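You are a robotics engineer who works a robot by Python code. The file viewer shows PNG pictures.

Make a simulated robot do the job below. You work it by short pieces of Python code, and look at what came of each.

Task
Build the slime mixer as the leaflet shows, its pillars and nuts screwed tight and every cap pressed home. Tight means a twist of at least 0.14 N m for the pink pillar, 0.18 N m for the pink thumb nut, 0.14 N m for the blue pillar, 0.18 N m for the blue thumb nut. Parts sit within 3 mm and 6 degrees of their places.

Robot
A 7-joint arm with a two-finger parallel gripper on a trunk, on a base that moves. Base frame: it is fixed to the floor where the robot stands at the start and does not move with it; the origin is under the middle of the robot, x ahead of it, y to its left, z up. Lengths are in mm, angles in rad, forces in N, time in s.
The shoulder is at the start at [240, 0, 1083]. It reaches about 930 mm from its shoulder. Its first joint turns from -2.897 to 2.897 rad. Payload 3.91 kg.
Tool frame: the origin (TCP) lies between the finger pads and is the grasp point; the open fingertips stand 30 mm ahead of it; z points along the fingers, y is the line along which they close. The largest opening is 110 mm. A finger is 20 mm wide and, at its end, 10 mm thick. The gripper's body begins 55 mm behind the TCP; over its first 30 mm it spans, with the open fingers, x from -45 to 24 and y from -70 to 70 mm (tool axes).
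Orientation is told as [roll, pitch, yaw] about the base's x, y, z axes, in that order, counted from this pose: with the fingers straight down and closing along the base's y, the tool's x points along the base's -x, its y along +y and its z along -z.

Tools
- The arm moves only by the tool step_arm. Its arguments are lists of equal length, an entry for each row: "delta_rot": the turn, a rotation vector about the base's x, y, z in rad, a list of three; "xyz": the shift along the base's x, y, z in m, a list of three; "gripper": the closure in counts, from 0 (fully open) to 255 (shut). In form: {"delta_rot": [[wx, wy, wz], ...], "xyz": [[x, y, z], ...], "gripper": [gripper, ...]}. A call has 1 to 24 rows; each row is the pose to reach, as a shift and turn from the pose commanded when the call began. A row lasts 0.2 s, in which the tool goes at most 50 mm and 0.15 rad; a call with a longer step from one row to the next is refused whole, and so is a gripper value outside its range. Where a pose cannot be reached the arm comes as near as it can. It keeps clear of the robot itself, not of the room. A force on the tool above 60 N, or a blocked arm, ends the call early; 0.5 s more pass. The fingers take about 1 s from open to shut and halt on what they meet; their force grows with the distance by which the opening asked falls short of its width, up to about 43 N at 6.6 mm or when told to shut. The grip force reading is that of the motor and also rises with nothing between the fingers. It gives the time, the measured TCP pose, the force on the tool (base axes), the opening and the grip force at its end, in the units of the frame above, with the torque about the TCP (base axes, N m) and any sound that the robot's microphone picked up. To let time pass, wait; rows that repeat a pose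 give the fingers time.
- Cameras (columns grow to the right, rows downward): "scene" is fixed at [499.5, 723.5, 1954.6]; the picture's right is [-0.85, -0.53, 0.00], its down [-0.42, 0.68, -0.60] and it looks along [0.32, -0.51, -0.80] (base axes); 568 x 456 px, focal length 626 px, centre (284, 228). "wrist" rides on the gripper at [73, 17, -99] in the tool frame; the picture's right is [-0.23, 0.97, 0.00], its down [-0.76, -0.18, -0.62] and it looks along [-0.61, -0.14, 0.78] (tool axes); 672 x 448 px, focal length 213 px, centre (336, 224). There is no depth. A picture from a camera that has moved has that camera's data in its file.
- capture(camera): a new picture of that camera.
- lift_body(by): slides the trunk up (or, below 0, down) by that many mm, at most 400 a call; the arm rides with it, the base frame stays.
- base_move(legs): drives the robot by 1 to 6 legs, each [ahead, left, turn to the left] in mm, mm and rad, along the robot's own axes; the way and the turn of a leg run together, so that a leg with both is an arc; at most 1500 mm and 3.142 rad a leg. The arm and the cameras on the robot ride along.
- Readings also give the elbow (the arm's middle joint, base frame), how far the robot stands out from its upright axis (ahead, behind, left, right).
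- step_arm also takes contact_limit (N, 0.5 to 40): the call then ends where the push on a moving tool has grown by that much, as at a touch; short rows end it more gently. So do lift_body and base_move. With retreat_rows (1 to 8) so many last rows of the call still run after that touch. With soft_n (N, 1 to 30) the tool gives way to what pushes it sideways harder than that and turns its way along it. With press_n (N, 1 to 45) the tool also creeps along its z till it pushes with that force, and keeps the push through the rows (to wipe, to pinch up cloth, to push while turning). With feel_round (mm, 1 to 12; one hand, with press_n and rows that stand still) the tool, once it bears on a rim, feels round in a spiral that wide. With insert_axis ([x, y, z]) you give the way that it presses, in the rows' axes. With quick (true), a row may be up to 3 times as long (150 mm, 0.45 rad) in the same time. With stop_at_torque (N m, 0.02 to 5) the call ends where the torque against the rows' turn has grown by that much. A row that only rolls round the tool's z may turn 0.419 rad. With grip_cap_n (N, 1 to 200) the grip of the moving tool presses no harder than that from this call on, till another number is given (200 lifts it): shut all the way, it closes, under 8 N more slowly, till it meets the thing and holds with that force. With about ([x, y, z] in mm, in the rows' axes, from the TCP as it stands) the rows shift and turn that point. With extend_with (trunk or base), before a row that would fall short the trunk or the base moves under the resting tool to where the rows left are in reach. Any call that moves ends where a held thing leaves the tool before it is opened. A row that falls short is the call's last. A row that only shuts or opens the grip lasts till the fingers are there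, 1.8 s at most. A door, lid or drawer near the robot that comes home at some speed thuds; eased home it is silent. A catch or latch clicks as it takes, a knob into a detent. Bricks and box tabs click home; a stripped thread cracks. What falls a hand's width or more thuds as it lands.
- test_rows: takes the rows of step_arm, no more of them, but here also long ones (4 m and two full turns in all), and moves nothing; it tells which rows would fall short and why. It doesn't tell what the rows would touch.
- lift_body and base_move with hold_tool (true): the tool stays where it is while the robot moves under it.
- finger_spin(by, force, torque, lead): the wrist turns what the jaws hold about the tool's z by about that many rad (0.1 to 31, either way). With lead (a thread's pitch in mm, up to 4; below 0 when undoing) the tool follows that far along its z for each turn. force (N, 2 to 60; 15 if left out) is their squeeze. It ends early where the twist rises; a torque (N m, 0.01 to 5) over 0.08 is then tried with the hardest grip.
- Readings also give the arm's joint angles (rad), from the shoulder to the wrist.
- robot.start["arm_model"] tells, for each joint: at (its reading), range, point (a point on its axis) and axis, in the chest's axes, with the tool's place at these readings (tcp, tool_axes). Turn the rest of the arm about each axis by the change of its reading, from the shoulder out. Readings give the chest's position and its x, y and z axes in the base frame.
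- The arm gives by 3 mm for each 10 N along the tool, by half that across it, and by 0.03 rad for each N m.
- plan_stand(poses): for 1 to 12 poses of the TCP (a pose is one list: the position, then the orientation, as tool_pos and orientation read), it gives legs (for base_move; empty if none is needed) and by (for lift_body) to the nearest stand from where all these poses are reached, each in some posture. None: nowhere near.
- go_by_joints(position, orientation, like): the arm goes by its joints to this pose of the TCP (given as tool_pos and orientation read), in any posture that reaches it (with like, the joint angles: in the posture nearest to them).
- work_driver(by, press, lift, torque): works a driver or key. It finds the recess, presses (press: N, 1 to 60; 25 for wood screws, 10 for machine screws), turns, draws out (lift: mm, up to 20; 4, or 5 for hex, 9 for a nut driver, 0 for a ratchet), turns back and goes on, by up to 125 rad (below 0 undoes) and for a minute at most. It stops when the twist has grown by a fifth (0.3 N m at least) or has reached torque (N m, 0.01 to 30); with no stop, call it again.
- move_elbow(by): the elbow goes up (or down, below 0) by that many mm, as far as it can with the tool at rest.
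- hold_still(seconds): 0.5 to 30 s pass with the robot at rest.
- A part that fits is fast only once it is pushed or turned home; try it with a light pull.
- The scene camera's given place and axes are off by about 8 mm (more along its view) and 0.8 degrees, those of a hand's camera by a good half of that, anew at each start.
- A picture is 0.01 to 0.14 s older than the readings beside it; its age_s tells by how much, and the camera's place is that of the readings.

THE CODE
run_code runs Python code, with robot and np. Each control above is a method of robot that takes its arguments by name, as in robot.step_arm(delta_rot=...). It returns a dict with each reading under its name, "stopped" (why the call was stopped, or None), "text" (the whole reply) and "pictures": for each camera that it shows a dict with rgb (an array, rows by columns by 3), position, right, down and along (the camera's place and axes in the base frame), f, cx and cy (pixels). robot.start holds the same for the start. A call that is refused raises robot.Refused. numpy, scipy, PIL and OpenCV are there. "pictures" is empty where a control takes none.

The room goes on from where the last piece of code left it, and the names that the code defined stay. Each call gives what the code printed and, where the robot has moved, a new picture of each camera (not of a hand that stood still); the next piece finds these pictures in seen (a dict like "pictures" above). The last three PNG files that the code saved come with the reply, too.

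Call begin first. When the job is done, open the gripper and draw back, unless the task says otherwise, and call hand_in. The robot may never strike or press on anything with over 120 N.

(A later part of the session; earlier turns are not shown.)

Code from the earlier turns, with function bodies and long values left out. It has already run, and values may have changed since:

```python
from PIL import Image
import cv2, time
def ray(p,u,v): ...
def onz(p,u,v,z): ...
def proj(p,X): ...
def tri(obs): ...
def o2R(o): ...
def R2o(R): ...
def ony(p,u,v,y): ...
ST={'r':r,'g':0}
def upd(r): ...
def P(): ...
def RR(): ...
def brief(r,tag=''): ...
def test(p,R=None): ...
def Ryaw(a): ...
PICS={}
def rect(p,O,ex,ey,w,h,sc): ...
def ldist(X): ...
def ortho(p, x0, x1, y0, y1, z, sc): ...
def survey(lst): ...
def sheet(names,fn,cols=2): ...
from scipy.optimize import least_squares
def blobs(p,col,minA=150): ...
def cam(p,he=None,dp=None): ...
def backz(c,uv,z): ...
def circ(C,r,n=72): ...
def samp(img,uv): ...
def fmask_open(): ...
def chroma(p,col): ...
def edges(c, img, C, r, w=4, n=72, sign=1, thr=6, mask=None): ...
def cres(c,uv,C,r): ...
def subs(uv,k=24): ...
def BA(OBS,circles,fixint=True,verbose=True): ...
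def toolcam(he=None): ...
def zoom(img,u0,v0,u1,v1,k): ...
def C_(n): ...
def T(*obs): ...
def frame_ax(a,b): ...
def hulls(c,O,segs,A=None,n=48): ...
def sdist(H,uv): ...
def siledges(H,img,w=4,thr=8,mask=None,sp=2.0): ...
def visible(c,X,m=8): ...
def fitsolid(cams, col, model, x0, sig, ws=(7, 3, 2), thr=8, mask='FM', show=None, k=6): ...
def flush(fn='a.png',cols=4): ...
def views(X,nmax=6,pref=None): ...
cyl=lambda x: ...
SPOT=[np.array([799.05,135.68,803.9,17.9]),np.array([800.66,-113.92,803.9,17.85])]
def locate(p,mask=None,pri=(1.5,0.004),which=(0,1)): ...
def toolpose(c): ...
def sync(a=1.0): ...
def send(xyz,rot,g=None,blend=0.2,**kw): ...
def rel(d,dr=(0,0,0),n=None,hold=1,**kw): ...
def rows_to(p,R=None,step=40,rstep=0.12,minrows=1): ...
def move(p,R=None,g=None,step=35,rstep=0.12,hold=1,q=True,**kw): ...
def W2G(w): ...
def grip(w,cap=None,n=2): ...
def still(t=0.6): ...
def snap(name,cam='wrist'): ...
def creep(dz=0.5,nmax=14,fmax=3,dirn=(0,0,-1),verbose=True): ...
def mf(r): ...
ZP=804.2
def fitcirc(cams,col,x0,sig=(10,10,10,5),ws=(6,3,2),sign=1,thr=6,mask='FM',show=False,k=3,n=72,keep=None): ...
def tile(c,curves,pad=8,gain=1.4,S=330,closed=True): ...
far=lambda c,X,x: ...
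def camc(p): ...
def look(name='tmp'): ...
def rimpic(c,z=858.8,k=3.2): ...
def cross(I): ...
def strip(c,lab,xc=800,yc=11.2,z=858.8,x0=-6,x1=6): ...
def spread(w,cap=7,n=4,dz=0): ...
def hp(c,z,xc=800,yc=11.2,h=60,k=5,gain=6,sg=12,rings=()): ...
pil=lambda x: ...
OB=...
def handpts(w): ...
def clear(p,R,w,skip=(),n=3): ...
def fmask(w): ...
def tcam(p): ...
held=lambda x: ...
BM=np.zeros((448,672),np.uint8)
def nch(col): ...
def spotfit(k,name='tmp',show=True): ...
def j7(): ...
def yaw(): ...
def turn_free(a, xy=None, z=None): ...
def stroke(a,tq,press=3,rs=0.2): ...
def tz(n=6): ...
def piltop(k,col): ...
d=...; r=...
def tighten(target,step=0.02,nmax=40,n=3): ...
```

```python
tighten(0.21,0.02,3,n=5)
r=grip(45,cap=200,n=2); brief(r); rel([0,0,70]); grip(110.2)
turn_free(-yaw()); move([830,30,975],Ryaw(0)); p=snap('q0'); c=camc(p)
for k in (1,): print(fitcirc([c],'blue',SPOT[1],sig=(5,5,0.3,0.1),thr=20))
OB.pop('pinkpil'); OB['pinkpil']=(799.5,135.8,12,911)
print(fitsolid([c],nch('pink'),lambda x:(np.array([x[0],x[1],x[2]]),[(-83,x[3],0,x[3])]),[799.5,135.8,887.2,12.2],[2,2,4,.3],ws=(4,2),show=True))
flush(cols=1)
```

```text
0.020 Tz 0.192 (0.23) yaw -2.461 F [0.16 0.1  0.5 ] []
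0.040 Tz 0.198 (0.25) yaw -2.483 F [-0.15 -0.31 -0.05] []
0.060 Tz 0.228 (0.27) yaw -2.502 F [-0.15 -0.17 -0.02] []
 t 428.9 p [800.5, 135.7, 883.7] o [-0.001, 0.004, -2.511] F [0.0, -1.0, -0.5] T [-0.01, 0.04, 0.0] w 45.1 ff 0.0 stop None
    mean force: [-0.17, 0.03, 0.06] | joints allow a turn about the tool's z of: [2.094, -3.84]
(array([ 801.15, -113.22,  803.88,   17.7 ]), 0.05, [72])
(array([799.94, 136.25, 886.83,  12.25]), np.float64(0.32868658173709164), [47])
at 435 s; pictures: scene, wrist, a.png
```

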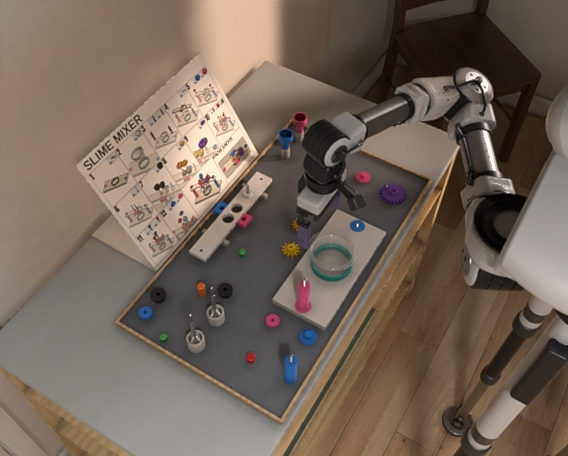

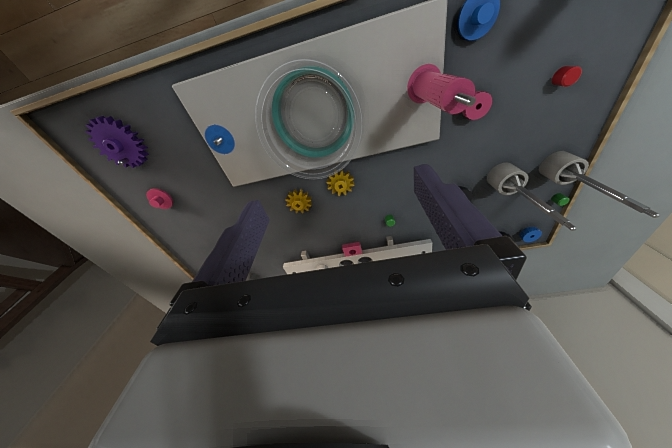

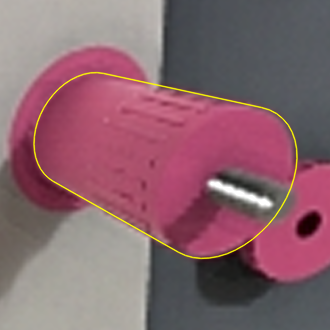

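```python
print(clear([742.7,280,868],Ryaw(0),50,skip=['bluepil']), test([742.7,280,975],Ryaw(0)))
grip(50); move([742.7,280,975],Ryaw(0)); move([742.7,280,935],q=False)
c=look('p0'); x,e,ne=fitsolid([c],nch('blue'),pil,[742.7,280,871.3,12],[5,5,1,.3],mask=BM,show=True);print(x,e,ne)
move([x[0],x[1],870],step=15,q=False)
c=look('p1'); x,e,ne=fitsolid([c],nch('blue'),pil,x,[5,5,1,.3],mask=BM,show=True);print(x,e,ne,ST['cp'])
flush(cols=2)
```

```text
[(64.3, 'pinkpil'), (146.2, 'wh1'), (147.9, 'wh2')] every row is in reach
 t 439.8 p [743.9, 280.7, 936.2] o [0.002, 0.002, -0.001] F [0.4, 0.9, -0.9] T [-0.03, 0.02, -0.02] w 50.1 ff 0.1 stop None
    joints allow a turn about the tool's z of: [4.363, -1.745]
[742.56 283.67 867.74  12.69] 0.188497948344434 [67]
 t 441.3 p [742.4, 284.0, 868.9] o [0.002, 0.002, 0.001] F [-0.6, -1.0, 0.2] T [-0.02, -0.03, 0.01] w 50.1 ff 0.1 stop None
    joints allow a turn about the tool's z of: [4.189, -1.745]
[742.33 282.69 869.85  12.45] 0.21964732357021433 [98] [742.53 283.73 869.78]
at 441 s; pictures: scene, wrist, a.png
```

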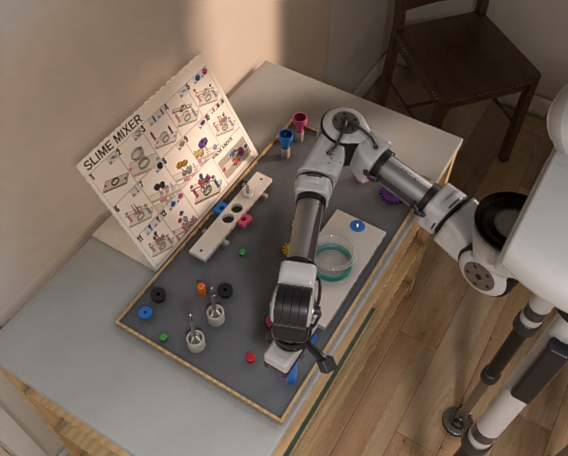

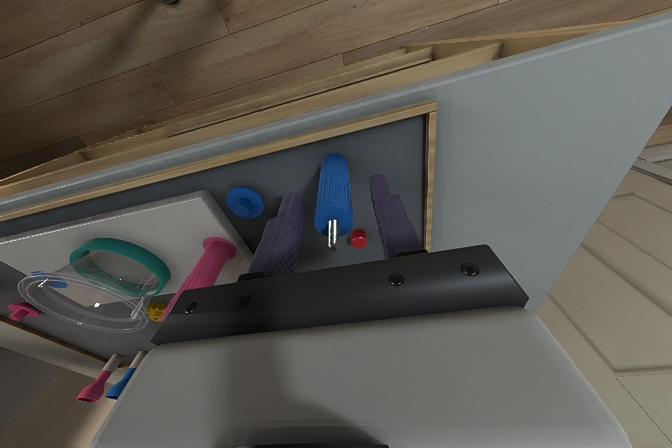

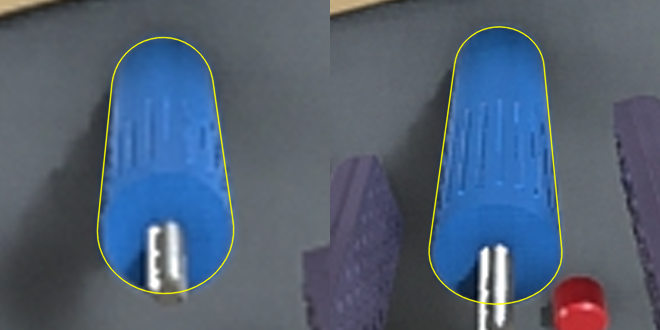

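```python
move([742.4,282.8,868],step=5)
r=grip(0,cap=25,n=3); brief(r)
rel([0,0,6],n=2); r=rel([0,0,140]); brief(r)
p=snap('p2')
h,e,ne=fitsolid([tcam(p)],nch('blue'),held,[0,0,-79.7,0,0,12.1],[3,3,0.5,.02,.02,.3],ws=(3,2),mask=BM,show=True);print(h.round(3).tolist(),e,ne)
OB.pop('bluepil')
move([830,100,1014],Ryaw(0)); move([801,-113.5,1000],Ryaw(0)); move([801,-113.5,912],step=15,q=False)
x,e,ne=spotfit(1); print(x,e,ne,ST['cp'])
flush(cols=2)
```

```text
t 444.0 p [741.9, 282.7, 868.1] o [0.002, 0.004, 0.001] F [0.7, -0.2, 0.4] T [0.0, 0.0, -0.02] w 22.8 ff 23.5 stop None
    mean force: [-0.12, 0.15, -0.07] | joints allow a turn about the tool's z of: [4.189, -1.745]
 t 446.1 p [742.6, 283.3, 1014.4] o [0.002, 0.004, 0.001] F [0.5, -0.2, 0.0] T [-0.01, 0.02, -0.03] w 22.8 ff 24.0 stop None
    joints allow a turn about the tool's z of: [4.363, -1.745]
[-1.989, 0.435, -79.739, 0.016, 0.004, 11.437] 0.26221678257655867 [97]
 t 451.5 p [801.8, -113.9, 910.1] o [-0.001, -0.002, -0.002] F [0.2, 0.4, 0.0] T [0.0, 0.03, 0.0] w 22.8 ff 23.8 stop None
    joints allow a turn about the tool's z of: [2.443, -0.698]
[ 800.04 -113.97  804.     17.86] 0.04 [54] [ 801.16 -113.58  911.62]
at 451 s; pictures: scene, wrist, a.png
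```

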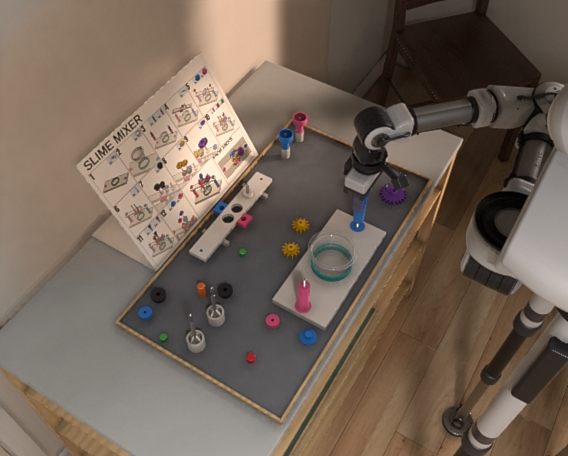

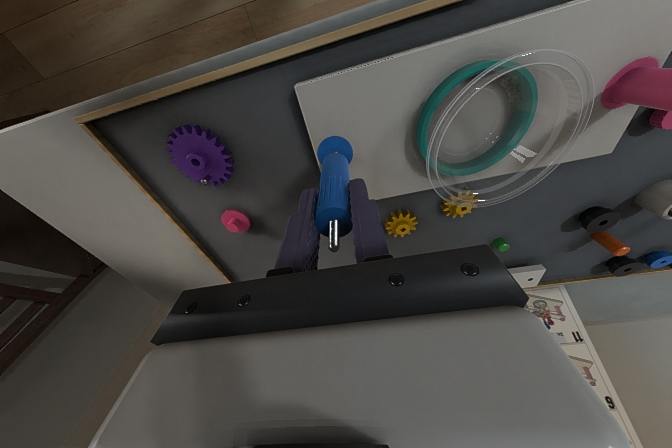

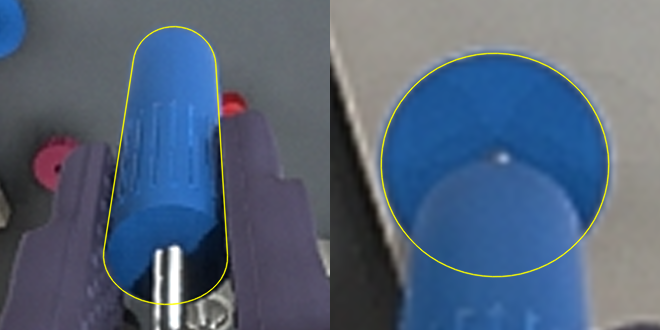

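```python
move([801.1,-114.1,897],step=5)
o=creep(1.0,12,2.5)
print(ST['r']['text'])
```

```text
cp [ 801.16 -114.12  896.06] rd [800.7, -115.1, 895.6] F [-0.19 -0.2  -0.43] T [0.01, -0.02, -0.02]
  cp [ 801.16 -114.12  895.06] rd [800.7, -115.1, 895.7] F [-0.14  0.   -0.57] T [-0.02, 0.02, -0.03]
  cp [ 801.16 -114.12  894.06] rd [800.7, -114.5, 894.2] F [-0.14 -0.14 -0.81] T [-0.02, 0.01, 0.0]
  cp [ 801.16 -114.12  893.06] rd [802.4, -113.9, 894.0] F [-0.07  0.29 -0.63] T [0.01, -0.02, -0.02]
  cp [ 801.16 -114.12  892.06] rd [802.1, -114.7, 891.7] F [-0.04  0.1  -0.92] T [0.0, 0.01, 0.03]
  cp [ 801.16 -114.12  891.06] rd [800.6, -113.1, 890.7] F [ 0.42 -0.22 -0.56] T [0.0, 0.03, 0.03]
  cp [ 801.16 -114.12  890.06] rd [801.2, -113.6, 890.0] F [ 0.02  0.07 -0.66] T [0.02, -0.01, -0.01]
  cp [ 801.16 -114.12  889.06] rd [801.1, -114.6, 887.8] F [-0.32 -0.09 -1.34] T [0.0, 0.02, 0.0]
  cp [ 801.16 -114.12  888.06] rd [801.1, -114.6, 887.8] F [-0.17 -0.24 -0.11] T [0.02, 0.01, -0.02]
  cp [ 801.16 -114.12  887.06] rd [801.0, -114.6, 887.8] F [0.18 0.01 3.16] T [0.03, 0.11, -0.06]
clock: 461.5
tool_pos: [801.0, -114.6, 887.8]
orientation: [-0.001, -0.002, -0.004]
ft_force: [-0.4, 1.3, 2.5]
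mean force: [0.18, 0.01, 3.16]
torque: [0.03, 0.11, -0.06]
grip_width: 22.8
finger_force: 24.2
joint angles: [1.555, 1.674, -1.48, 2.386, -1.435, 1.557, -2.307]
elbow: [533.8, -355.2, 1096.6]
joints allow a turn about the tool's z of: [3.491, -0.698]
trunk travel left (down, up): [-566.0, 116.0]
robot x, y, heading: [255.3, 2.4, 0.004]
stands out: [600.0, 340.0, 340.0, 428.0]
chest position: [394.0, 0.8, 1052.6]
chest axes: [[1.0, 0.0003, 0.0002], [-0.0003, 1.0, 0.0], [-0.0002, 0.0, 1.0]]
at 462 s; pictures: scene, wrist
```

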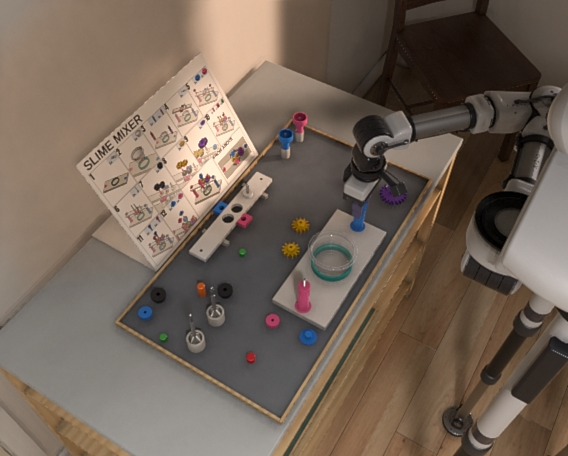

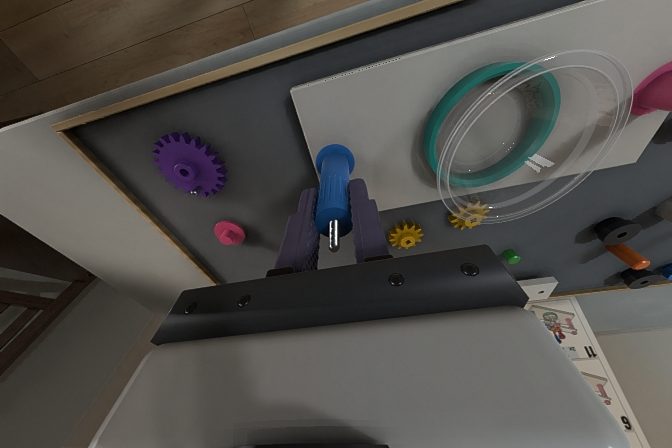

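```python
r,d=stroke(3.0,0.1); brief(r); tot=d
XY=(800.4,-114.0)
for i in range(10):
    z=P()[2]
    grip(38,n=2); turn_free(j7()+2.5,xy=XY,z=887); x,e=piltop(1,'blue'); 
    r=grip(0,cap=20,n=3); F0=mf(r)
    r,d=stroke(3.2,0.1); tot+=d; print(i,'top',x,'F0',F0,'tot %.2f'%tot,r['tool_pos'],r['ft_force'],r['torque'],r['stopped'])
    if r['stopped']: break
```

```text
t 465.0 p [800.8, -113.1, 888.0] o [0.0, -0.002, -3.005] F [-3.5, -0.8, 2.9] T [0.01, -0.02, 0.03] w 22.8 ff 24.4 stop None
    joints allow a turn about the tool's z of: [0.524, -3.665]
0 top [ 801.57 -114.02  888.66   12.02] F0 [-0.37  0.98  0.27] tot 6.11 [800.1, -113.7, 885.5] [-1.4, 3.1, 2.4] [-0.04, -0.04, 0.0] None
1 top [ 801.19 -113.69  888.35   12.06] F0 [-0.51  1.15 -0.02] tot 9.27 [800.1, -113.5, 885.4] [-0.7, 2.9, 3.2] [0.01, 0.03, 0.01] None
2 top [ 800.9  -113.62  887.58   12.12] F0 [-0.41  1.75 -0.11] tot 12.43 [800.3, -112.5, 884.8] [-6.3, 3.1, 2.4] [-0.09, -0.09, 0.05] None
3 top [ 800.74 -113.08  887.93   11.69] F0 [-0.78  2.36  0.33] tot 15.59 [802.2, -114.9, 885.3] [-1.9, 3.5, 3.7] [0.02, 0.01, 0.02] None
4 top [ 801.06 -114.11  889.     11.49] F0 [-0.12  0.36  0.06] tot 18.75 [801.0, -114.0, 885.5] [5.7, 0.5, 3.6] [-0.03, 0.01, 0.03] None
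5 top [ 800.72 -114.25  888.18   11.66] F0 [-0.13  0.03  0.12] tot 21.90 [800.9, -114.2, 886.2] [6.7, -1.1, 1.7] [-0.04, 0.04, 0.03] None
6 top [ 800.85 -114.82  888.31   11.7 ] F0 [ 0.36 -1.26  0.05] tot 24.51 [801.3, -114.6, 886.6] [-0.4, -0.1, -0.3] [-0.01, 0.05, -0.11] stopped in row 15: the torque grew by the amount asked; the commanded pose is now the measured one
at 533 s; pictures: scene, wrist
```

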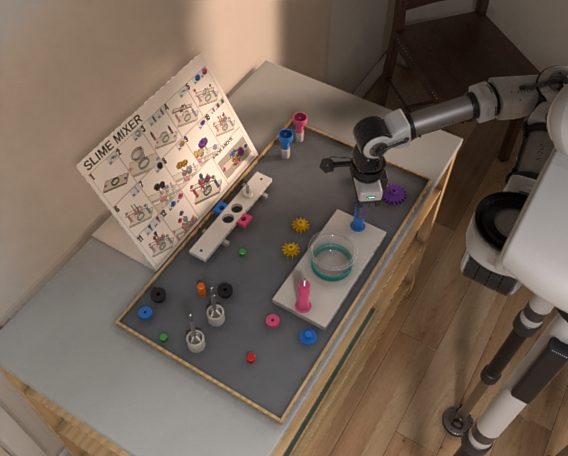

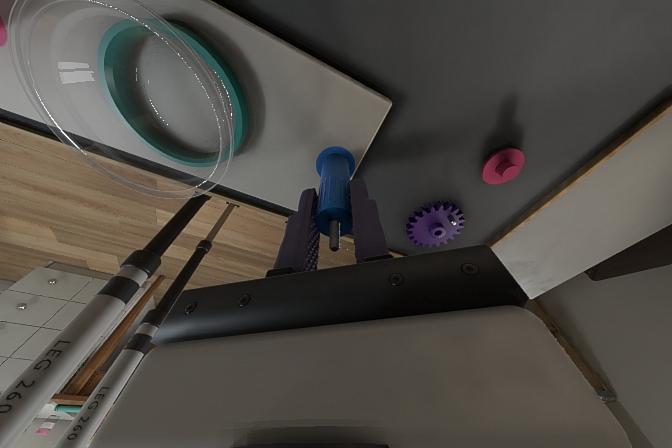

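```python
grip(0,cap=30,n=2)
tighten(0.17,0.03,10,n=3)
tighten(0.21,0.02,8,n=5)
```

```text
0.030 Tz 0.113 (0.14) yaw -2.508 F [-0.16 -0.25 -0.3 ] []
0.060 Tz 0.138 (0.14) yaw -2.537 F [-2.64 -1.82  0.52] []
0.090 Tz 0.120 (0.15) yaw -2.568 F [-0.37  0.32  0.08] []
0.120 Tz 0.135 (0.11) yaw -2.595 F [ 0.03 -0.08  0.16] []
0.150 Tz 0.180 (0.20) yaw -2.626 F [ 0.   -0.33  0.02] []
0.020 Tz 0.177 (0.19) yaw -2.645 F [ 0.05 -0.24 -0.25] []
0.040 Tz 0.183 (0.17) yaw -2.666 F [-2.4  -1.94  0.32] []
0.060 Tz 0.198 (0.22) yaw -2.687 F [-0.36 -0.1  -0.17] []
0.080 Tz 0.208 (0.23) yaw -2.705 F [-0.17 -0.02  0.33] []
0.100 Tz 0.192 (0.23) yaw -2.727 F [ 0.23 -0.17  0.24] []
0.120 Tz 0.233 (0.26) yaw -2.746 F [-0.1  -0.01 -0.47] []
at 564 s; pictures: scene, wrist
```

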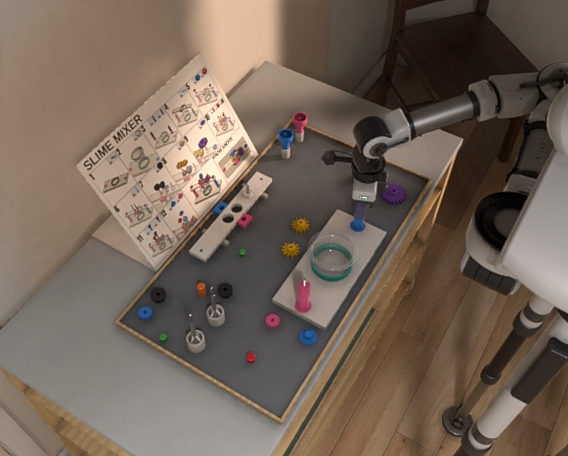

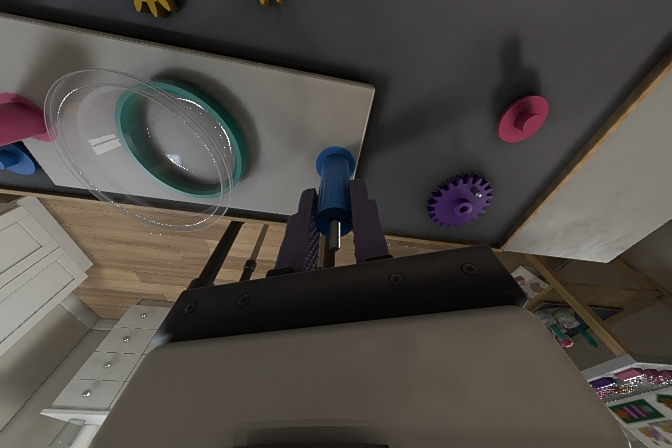

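```python
r=grip(45,cap=200,n=2); rel([0,0,90]); grip(110.2); turn_free(-yaw())
OB['bluepil']=(800.6,-114,12,911)
move([800,-9,975],Ryaw(0)); c=look('q1')
f=lambda x:(np.array([x[0],x[1],x[2]]),[(-83,x[3],0,x[3])])
print(fitsolid([c],nch('pink'),f,[799.5,135.8,887.2,12.2],[1,1,4,.3],ws=(4,2),show=True))
print(fitsolid([c],nch('blue'),f,[800.6,-114,887.2,12.2],[1,1,4,.3],ws=(4,2),show=True))
flush('b.png',cols=2)
move([1040,10,960],Ryaw(0)); move([1080,-5,900],Ryaw(0)); c1=look('br0')
move([1064,-20,930],Ryaw(0)); move([1064,-40,930],Ryaw(-1.57)); c2=look('br1')
move([1064,100,930]); c3=look('br2')
ims=[ortho(c,1000,1130,-145,170,809.4,4) for c in (c1,c2,c3)]
Image.fromarray(np.clip(np.vstack(ims)*1.2,0,255).astype(np.uint8)).save('a.png')
```

```text
(array([800.85, 136.08, 888.98,  12.4 ]), np.float64(0.19257688705258147), [66])
(array([ 800.13, -114.45,  888.52,   12.18]), np.float64(0.348054630665672), [49])
at 579 s; pictures: scene, wrist, b.png, a.png
```

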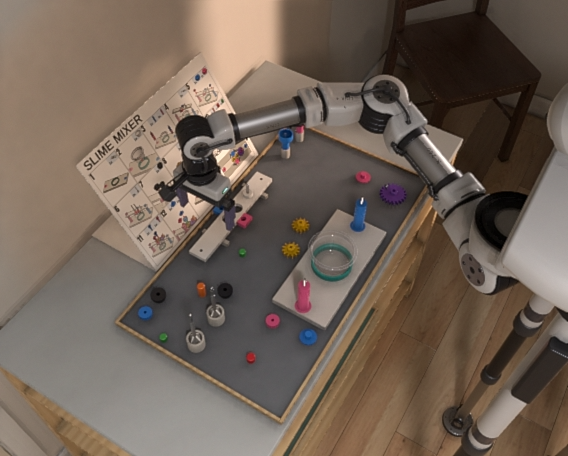

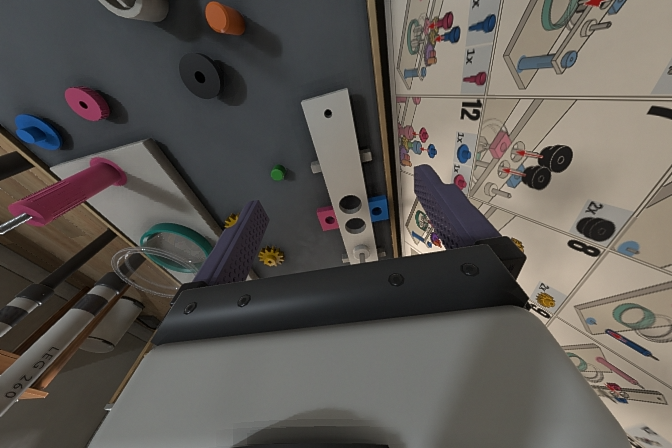

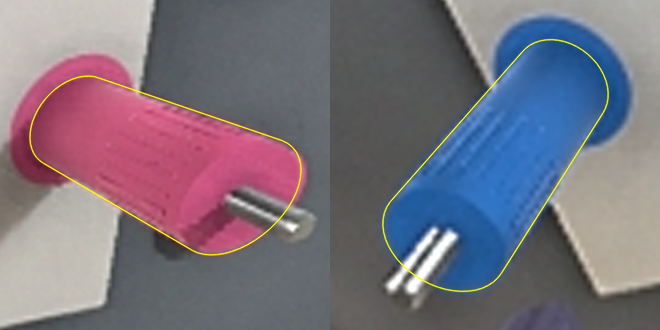

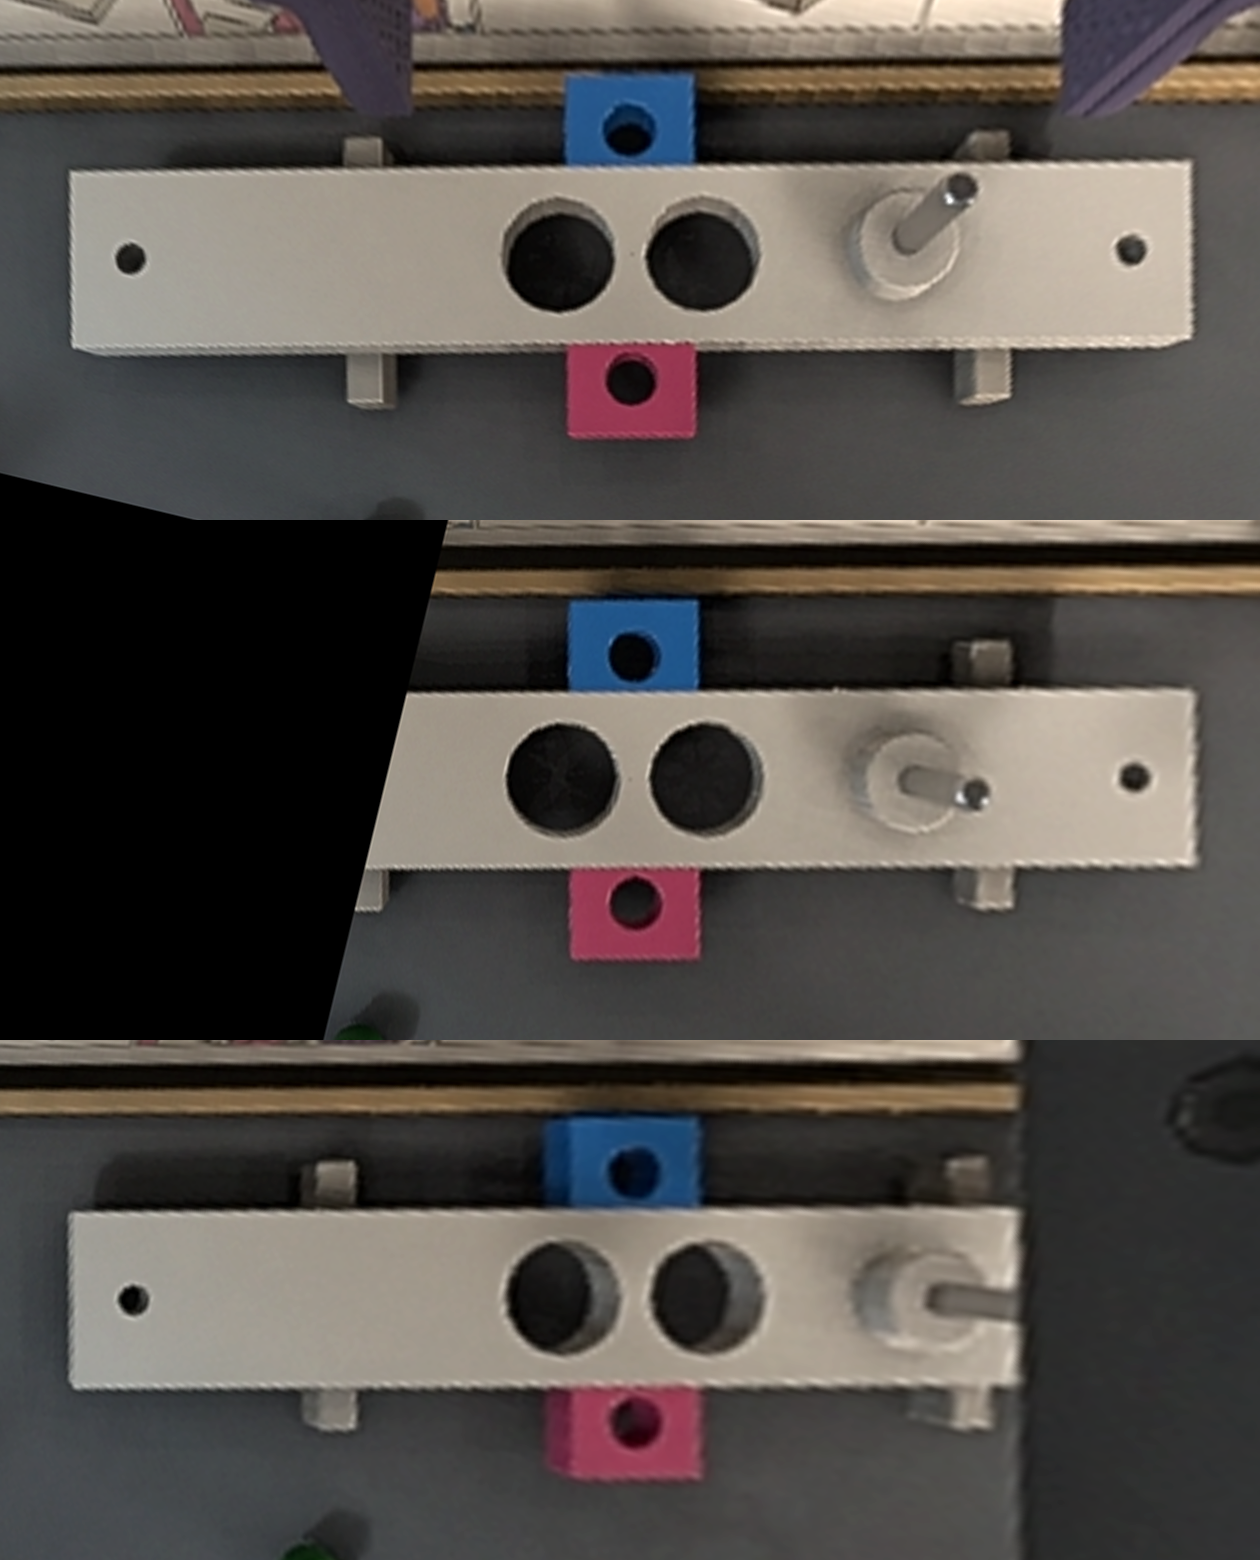

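```python
Rb=Ryaw(-np.pi/2+0.006)
print(clear([1065.5,62,823],Rb,66))
grip(66); move([1065.5,62,870],Rb); move([1065.5,62,824],Rb,step=10,q=False)
p=snap('br3'); c=tcam(p)
def tortho(c,z,x0=-130,x1=150,y0=-60,y1=60,k=4,gain=1.2):
    I=np.clip(ortho(c,x0,x1,y0,y1,z,k)*gain,0,255).astype(np.uint8).copy()
    cv2.line(I,(int(y1*k),0),(int(y1*k),I.shape[0]),(255,255,0),1); cv2.line(I,(0,int(x1*k)),(I.shape[1],int(x1*k)),(255,255,0),1)
    return I
Image.fromarray(tortho(c,809.8-ST['cp'][2],-100,100,k=5)).save('a.png')
```

```text
[(38.3, 'leaflet'), (66.4, 'post'), (97.8, 'orange')]
 t 582.9 p [1064.6, 62.0, 824.4] o [-0.004, -0.002, -1.564] F [0.2, 0.3, 0.4] T [-0.01, 0.01, 0.04] w 66.4 ff 0.0 stop None
    joints allow a turn about the tool's z of: [4.014, -2.269]
at 583 s; pictures: scene, wrist, a.png
```

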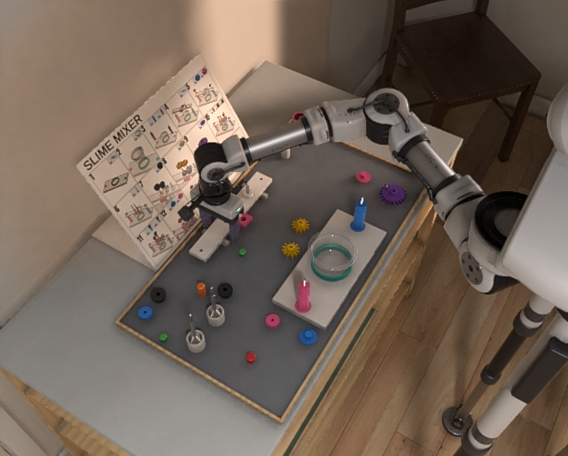

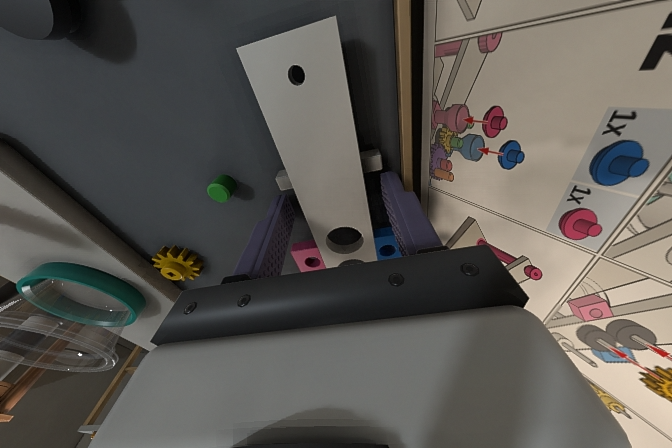

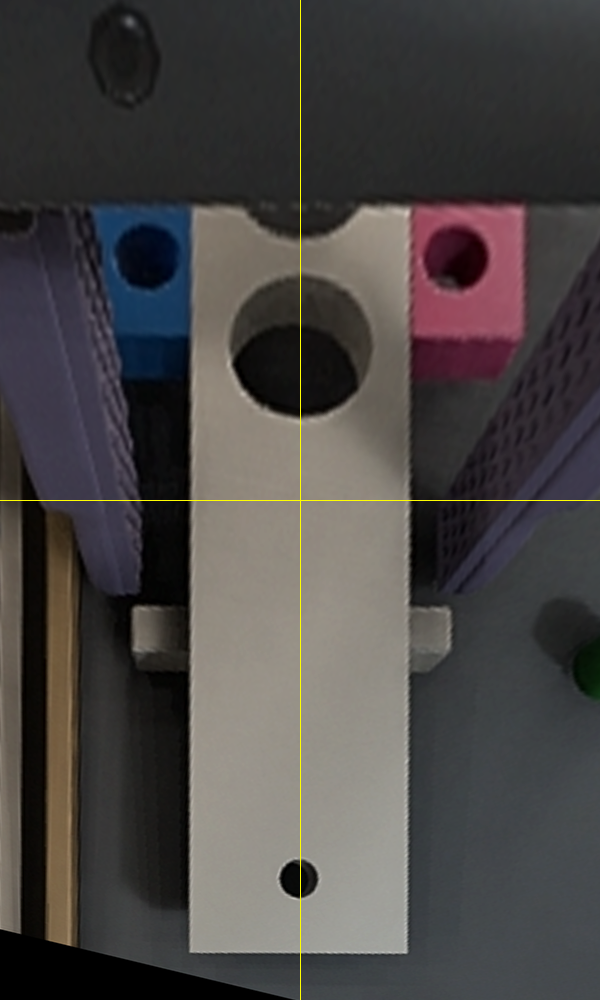

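```python
r=grip(0,cap=200,n=3); brief(r)
pa=snap('br4')
rel([0,0,5],n=2); r=still(); brief(r); r=rel([0,0,60],n=4); r=still(1); brief(r)
pb=snap('br5')
def bridge_in_hand(p,z0=-14.5,show=True):
    c=tcam(p); img=chroma(c,'dark')
    a,_,_=fitcirc([c],'dark',[-75.7,0.3,z0,3.8],sig=(2,2,0.01,0.5),ws=(3,2),thr=15,mask=BM,show=show)
    b,_,_=fitcirc([c],'dark',[31,-0.3,z0,14.2],sig=(2,2,0.01,0.5),ws=(3,2),thr=10,mask=BM,show=show)
    return a,b
print(bridge_in_hand(PICS['br3']),bridge_in_hand(pa),bridge_in_hand(pb),sep='\n'); flush('b.png',cols=2)
Image.fromarray(np.hstack([tortho(tcam(p),-14.5,-100,70,k=5) for p in (pa,pb)])).save('a.png')
```

```text
t 584.2 p [1064.9, 61.6, 824.5] o [-0.002, -0.002, -1.564] F [-0.2, 0.3, 0.6] T [0.01, 0.0, 0.0] w 43.4 ff 42.7 stop None
    mean force: [-0.05, 0.21, 0.07] | joints allow a turn about the tool's z of: [4.014, -2.269]
 t 585.5 p [1065.8, 62.5, 828.8] o [-0.002, 0.0, -1.564] F [0.3, -0.2, -2.0] T [0.09, -0.01, -0.01] w 43.4 ff 42.9 stop None
    mean force: [-0.03, 0.31, -1.79]
 t 587.7 p [1066.9, 62.3, 889.2] o [-0.002, 0.0, -1.564] F [0.2, -0.4, -1.8] T [0.08, 0.0, 0.03] w 43.4 ff 42.6 stop None
    mean force: [0.25, -0.05, -1.6]
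(array([-75.64,   0.26, -14.5 ,   3.8 ]), array([ 31.08,  -0.16, -14.5 ,  14.25]))
(array([-75.59,   0.28, -14.5 ,   3.81]), array([ 31.05,  -0.12, -14.5 ,  14.25]))
(array([-75.6 ,   0.3 , -14.5 ,   3.86]), array([ 30.98,  -0.14, -14.5 ,  14.32]))
at 588 s; pictures: scene, wrist, b.png, a.png
```

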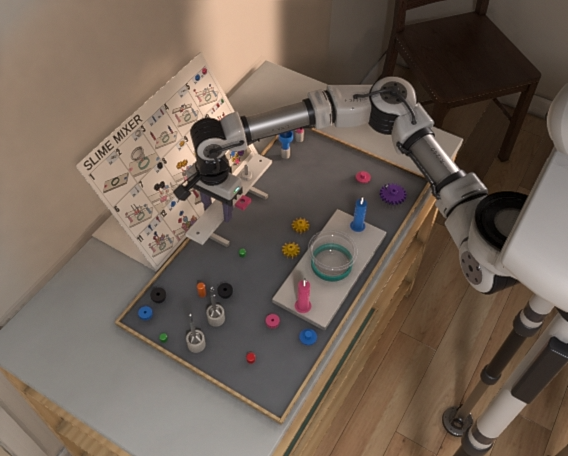

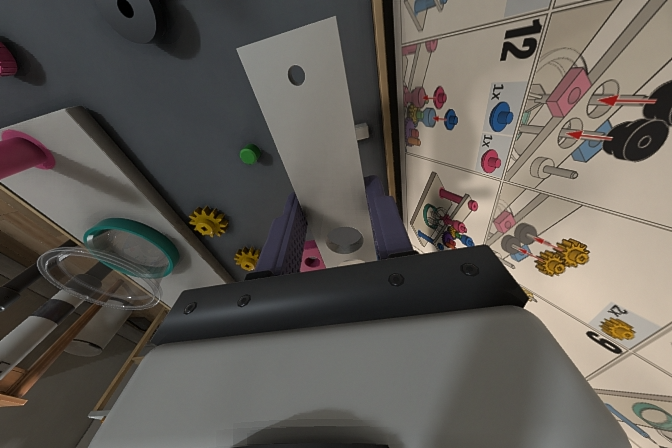

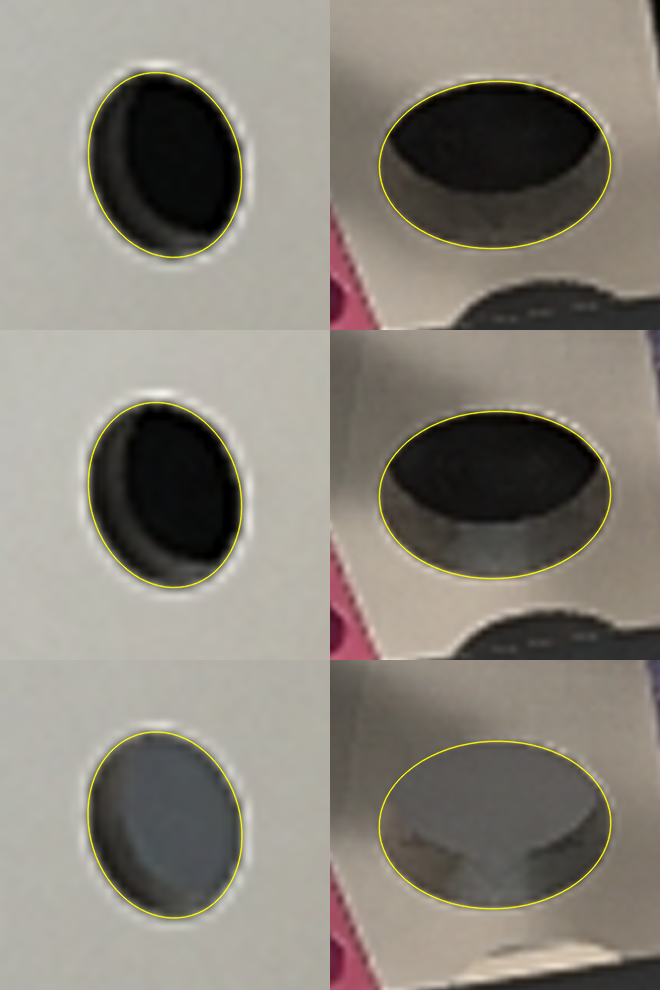

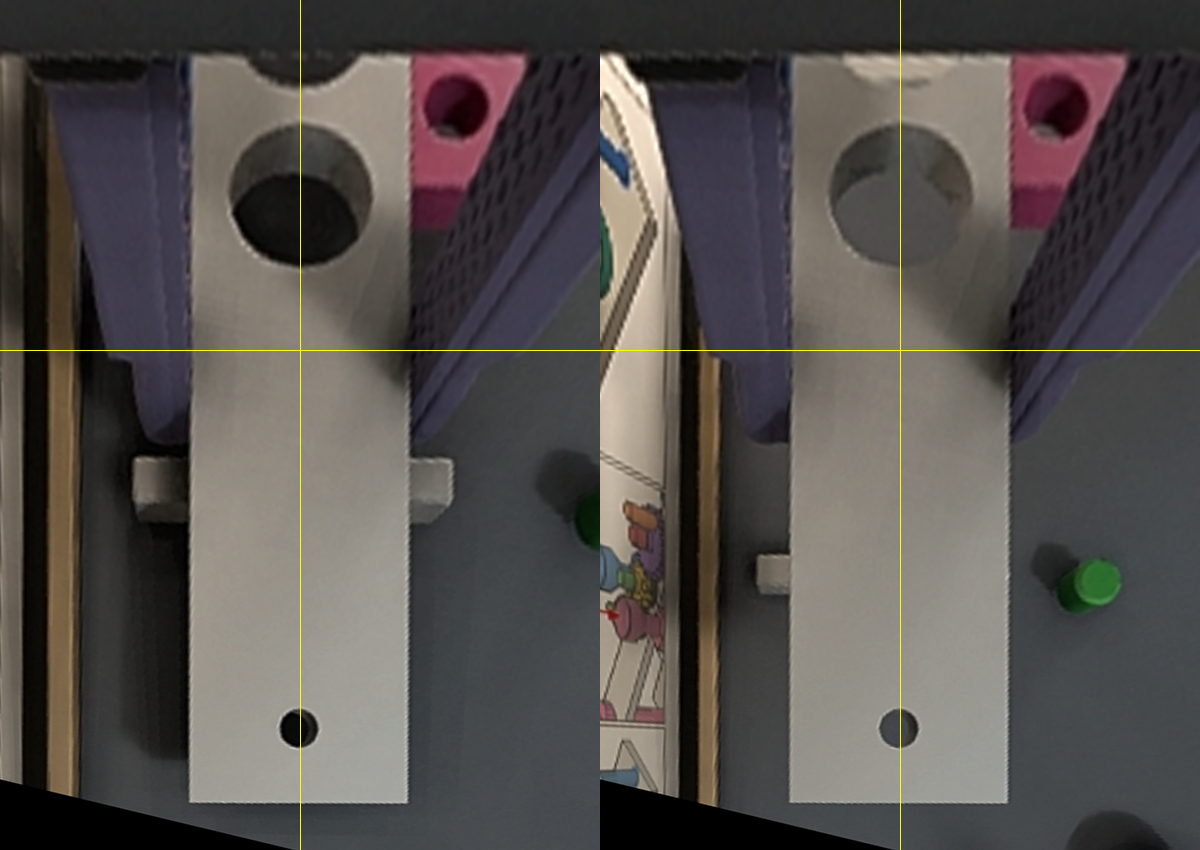

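```python
Rb=Ryaw(-np.pi/2+0.010)
move([1050,60,975],Rb); move([799.8,60.2,975],Rb,step=25); move([799.8,60.2,940],Rb,step=10,hold=3,q=False)
p=snap('br6'); c=tcam(p); print(bridge_in_hand(p,show=False), ST['cp'], R2o(ST['cR']).round(4).tolist(), (R2o(toolpose(cam(p))[1])).round(4).tolist())
z=ST['cp'][2]
Image.fromarray(np.hstack([tortho(c,ZP-z,-130,170,-90,90,k=4),tortho(c,910-z,-130,170,-60,60,k=4)])).save('a.png')
Image.fromarray(zoom(p['rgb'],266,45,326,105,10)).save('b.png')
```

```text
t 593.0 p [799.2, 59.3, 940.1] o [-0.002, 0.0, -1.564] F [0.4, 0.4, -0.8] T [0.09, 0.03, -0.01] w 43.4 ff 43.1 stop None
    mean force: [0.28, -0.03, -1.51] | joints allow a turn about the tool's z of: [3.316, -2.793]
(array([-75.62,   0.28, -14.5 ,   3.83]), array([ 31.07,  -0.16, -14.5 ,  14.25])) [799.68  60.02 940.02] [-0.0004, 0.0, -1.5614] [-0.0018, 0.0003, -1.5605]
at 593 s; pictures: scene, wrist, a.png, b.png
```

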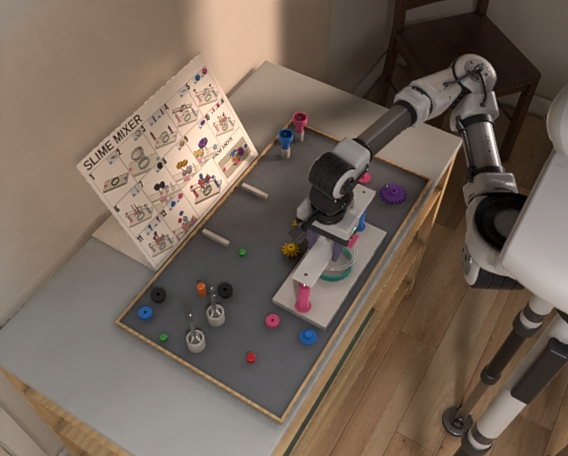

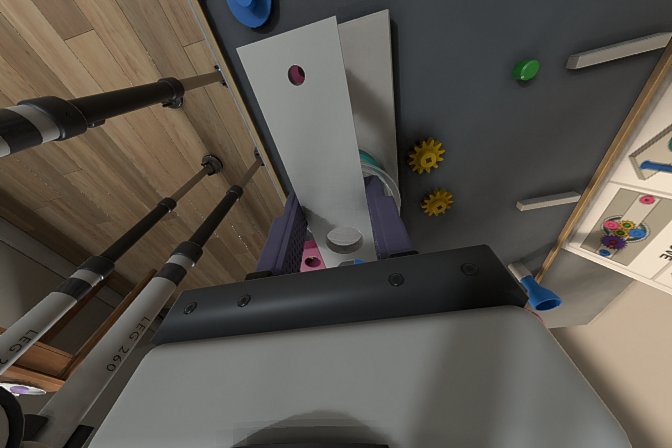

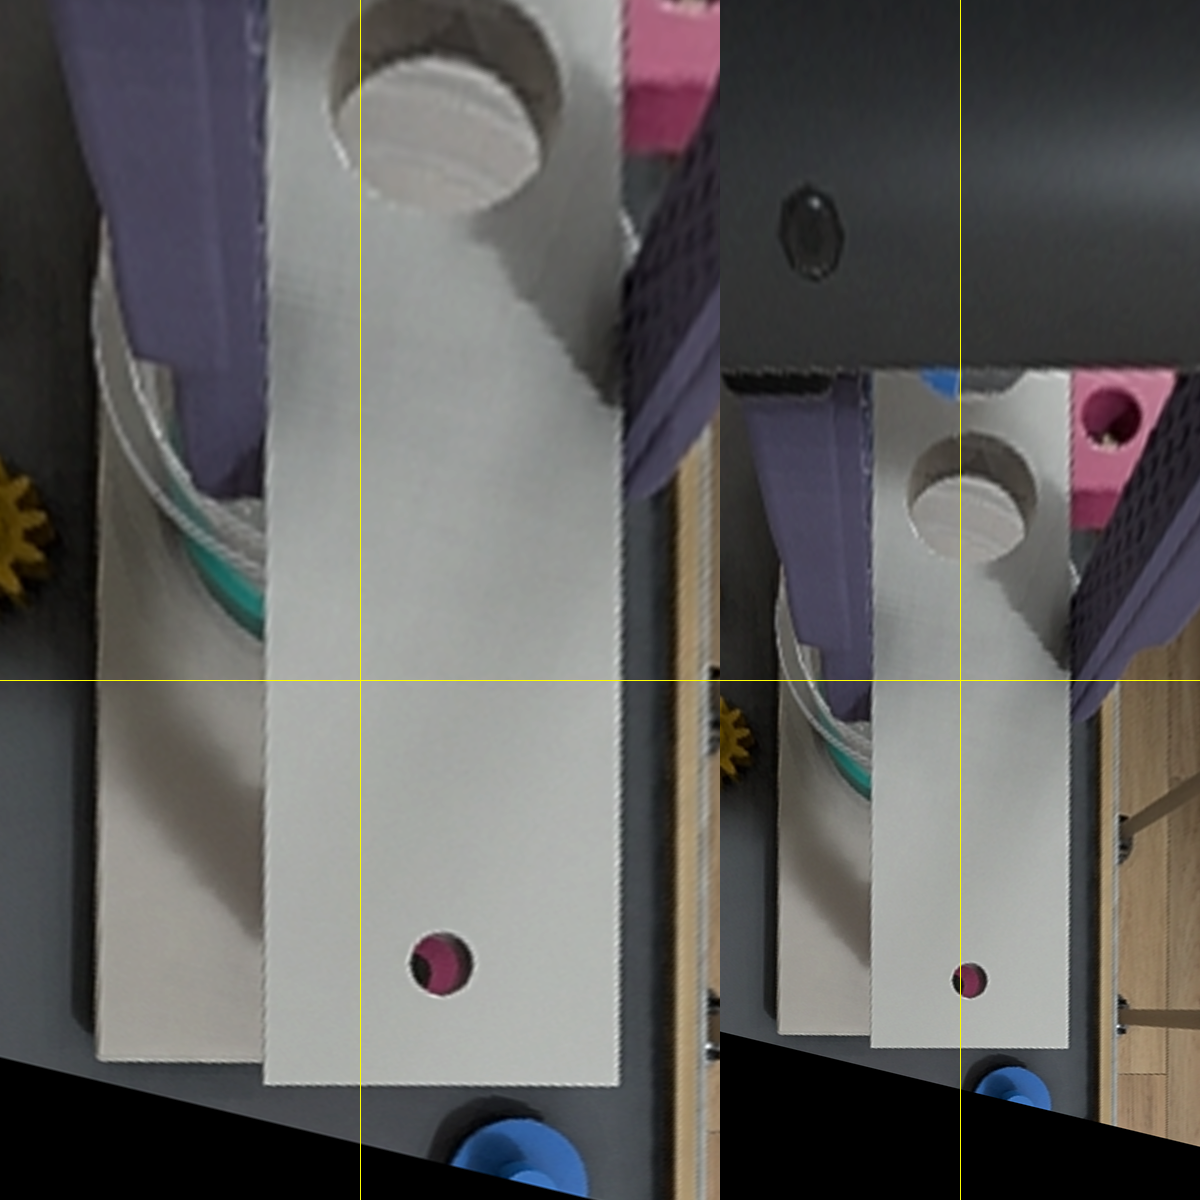

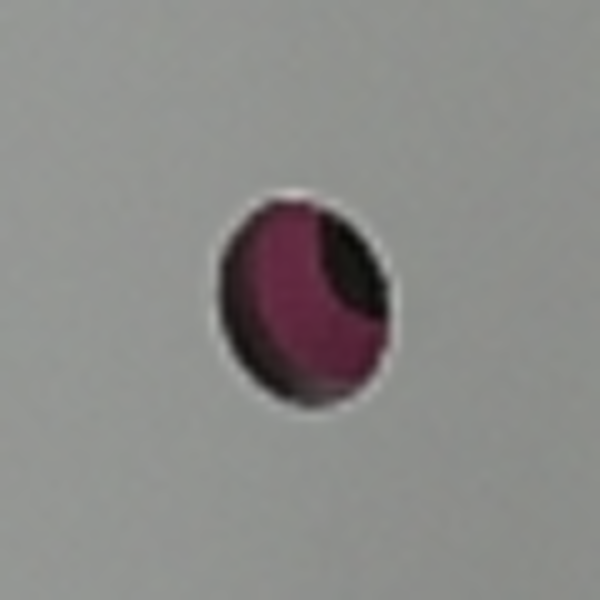

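```python
def linefit(c,A,B,col='light',w=4,sign=1,n=40,thr=8):
    # edge along A->B; returns back-projected edge points on that z
    A=np.array(A,float);B=np.array(B,float);X=A+(B-A)*np.linspace(0,1,n)[:,None];uv=proj(c,X)
    t=uv[-1]-uv[0];t/=np.linalg.norm(t);nr=np.array([t[1],-t[0]]);img=chroma(c,col)
    ss=np.arange(-w,w+.01,.25);pts=uv[:,None]+nr*ss[None,:,None];g=np.abs(samp(img,pts-nr*.75)-samp(img,pts+nr*.75));out=[]
    for i in range(n):
        j=g[i].argmax()
        if g[i,j]<thr or j<2 or j>len(ss)-3: continue
        lo,hi=max(0,j-5),min(len(ss),j+6);ww=np.clip(g[i,lo:hi]-.5*g[i,j],0,None);out.append(uv[i]+nr*(ww@ss[lo:hi]/ww.sum()))
    return backz(c,np.array(out),A[2])
def rline(X,ax=0):
    o=least_squares(lambda q:X[:,1-ax]-q[0]-q[1]*X[:,ax],[X[:,1-ax].mean(),0],loss='cauchy',f_scale=0.2);return o.x.round(4).tolist()
# reference: plate edges relative to the spots, from located pictures
for n in ('tmpx','b18','d0','c0'):
    if n not in PICS: continue
    q=PICS[n];dp,_=locate(q);cc=cam(q,dp=dp)
    print(n,'far',rline(linefit(cc,[864,-120,ZP],[864,-60,ZP])[:,:2].tolist() and np.vstack([linefit(cc,[864,-60,ZP],[864,-50,ZP],n=6),linefit(cc,[863.3,100,ZP],[863,150,ZP])]),1),'end',rline(linefit(cc,[815,155,ZP],[860,155,ZP]),0))
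def measure_bridge(p):
    c=tcam(p);z=p['tp'][2]
    print('plate edge',rline(linefit(c,[-90,65,ZP-z],[60,65,ZP-z],w=3)),'plate end',rline(linefit(c,[-95,30,ZP-z],[-95,60,ZP-z],w=3),1))
    print('bridge edge',rline(linefit(c,[-88,22,-14.5],[-20,22,-14.5],w=3)),rline(linefit(c,[-88,-22,-14.5],[-20,-22,-14.5],w=3)))
    tile(c,[circ([-75.6,0.3,-14.5],3.8),circ([-75.6,0.3,910-z],3),circ([-75.6,0.3,887.3-z],3)],pad=4,S=500)
measure_bridge(PICS['br6']); flush(cols=1)
```

```text
b18 far [863.8938, -0.0083] end [148.8814, 0.007]
d0 far [863.5182, -0.008] end [148.6415, 0.007]
c0 far [863.6105, -0.0084] end [148.5252, 0.0066]
plate edge [65.705, -0.0034] plate end [-95.821, 0.009]
bridge edge [21.8162, -0.0026] [-21.8579, -0.0039]
at 593 s; pictures: a.png
```

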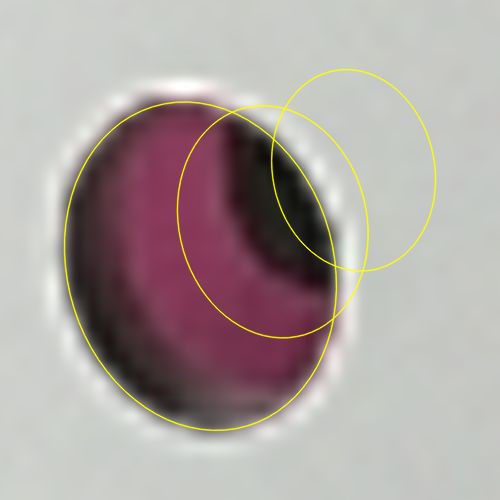

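```python
rel([1.5,0.8,-2],hold=3,blend=0); p=snap('br7'); measure_bridge(p); flush(cols=1); print(ST['cp'])
```

```text
plate edge [64.5307, -0.0029] plate end [-94.8461, 0.0089]
bridge edge [21.8237, -0.0025] [-22.0803, -0.0069]
[801.18  60.82 938.02]
at 594 s; pictures: scene, wrist, a.png
```

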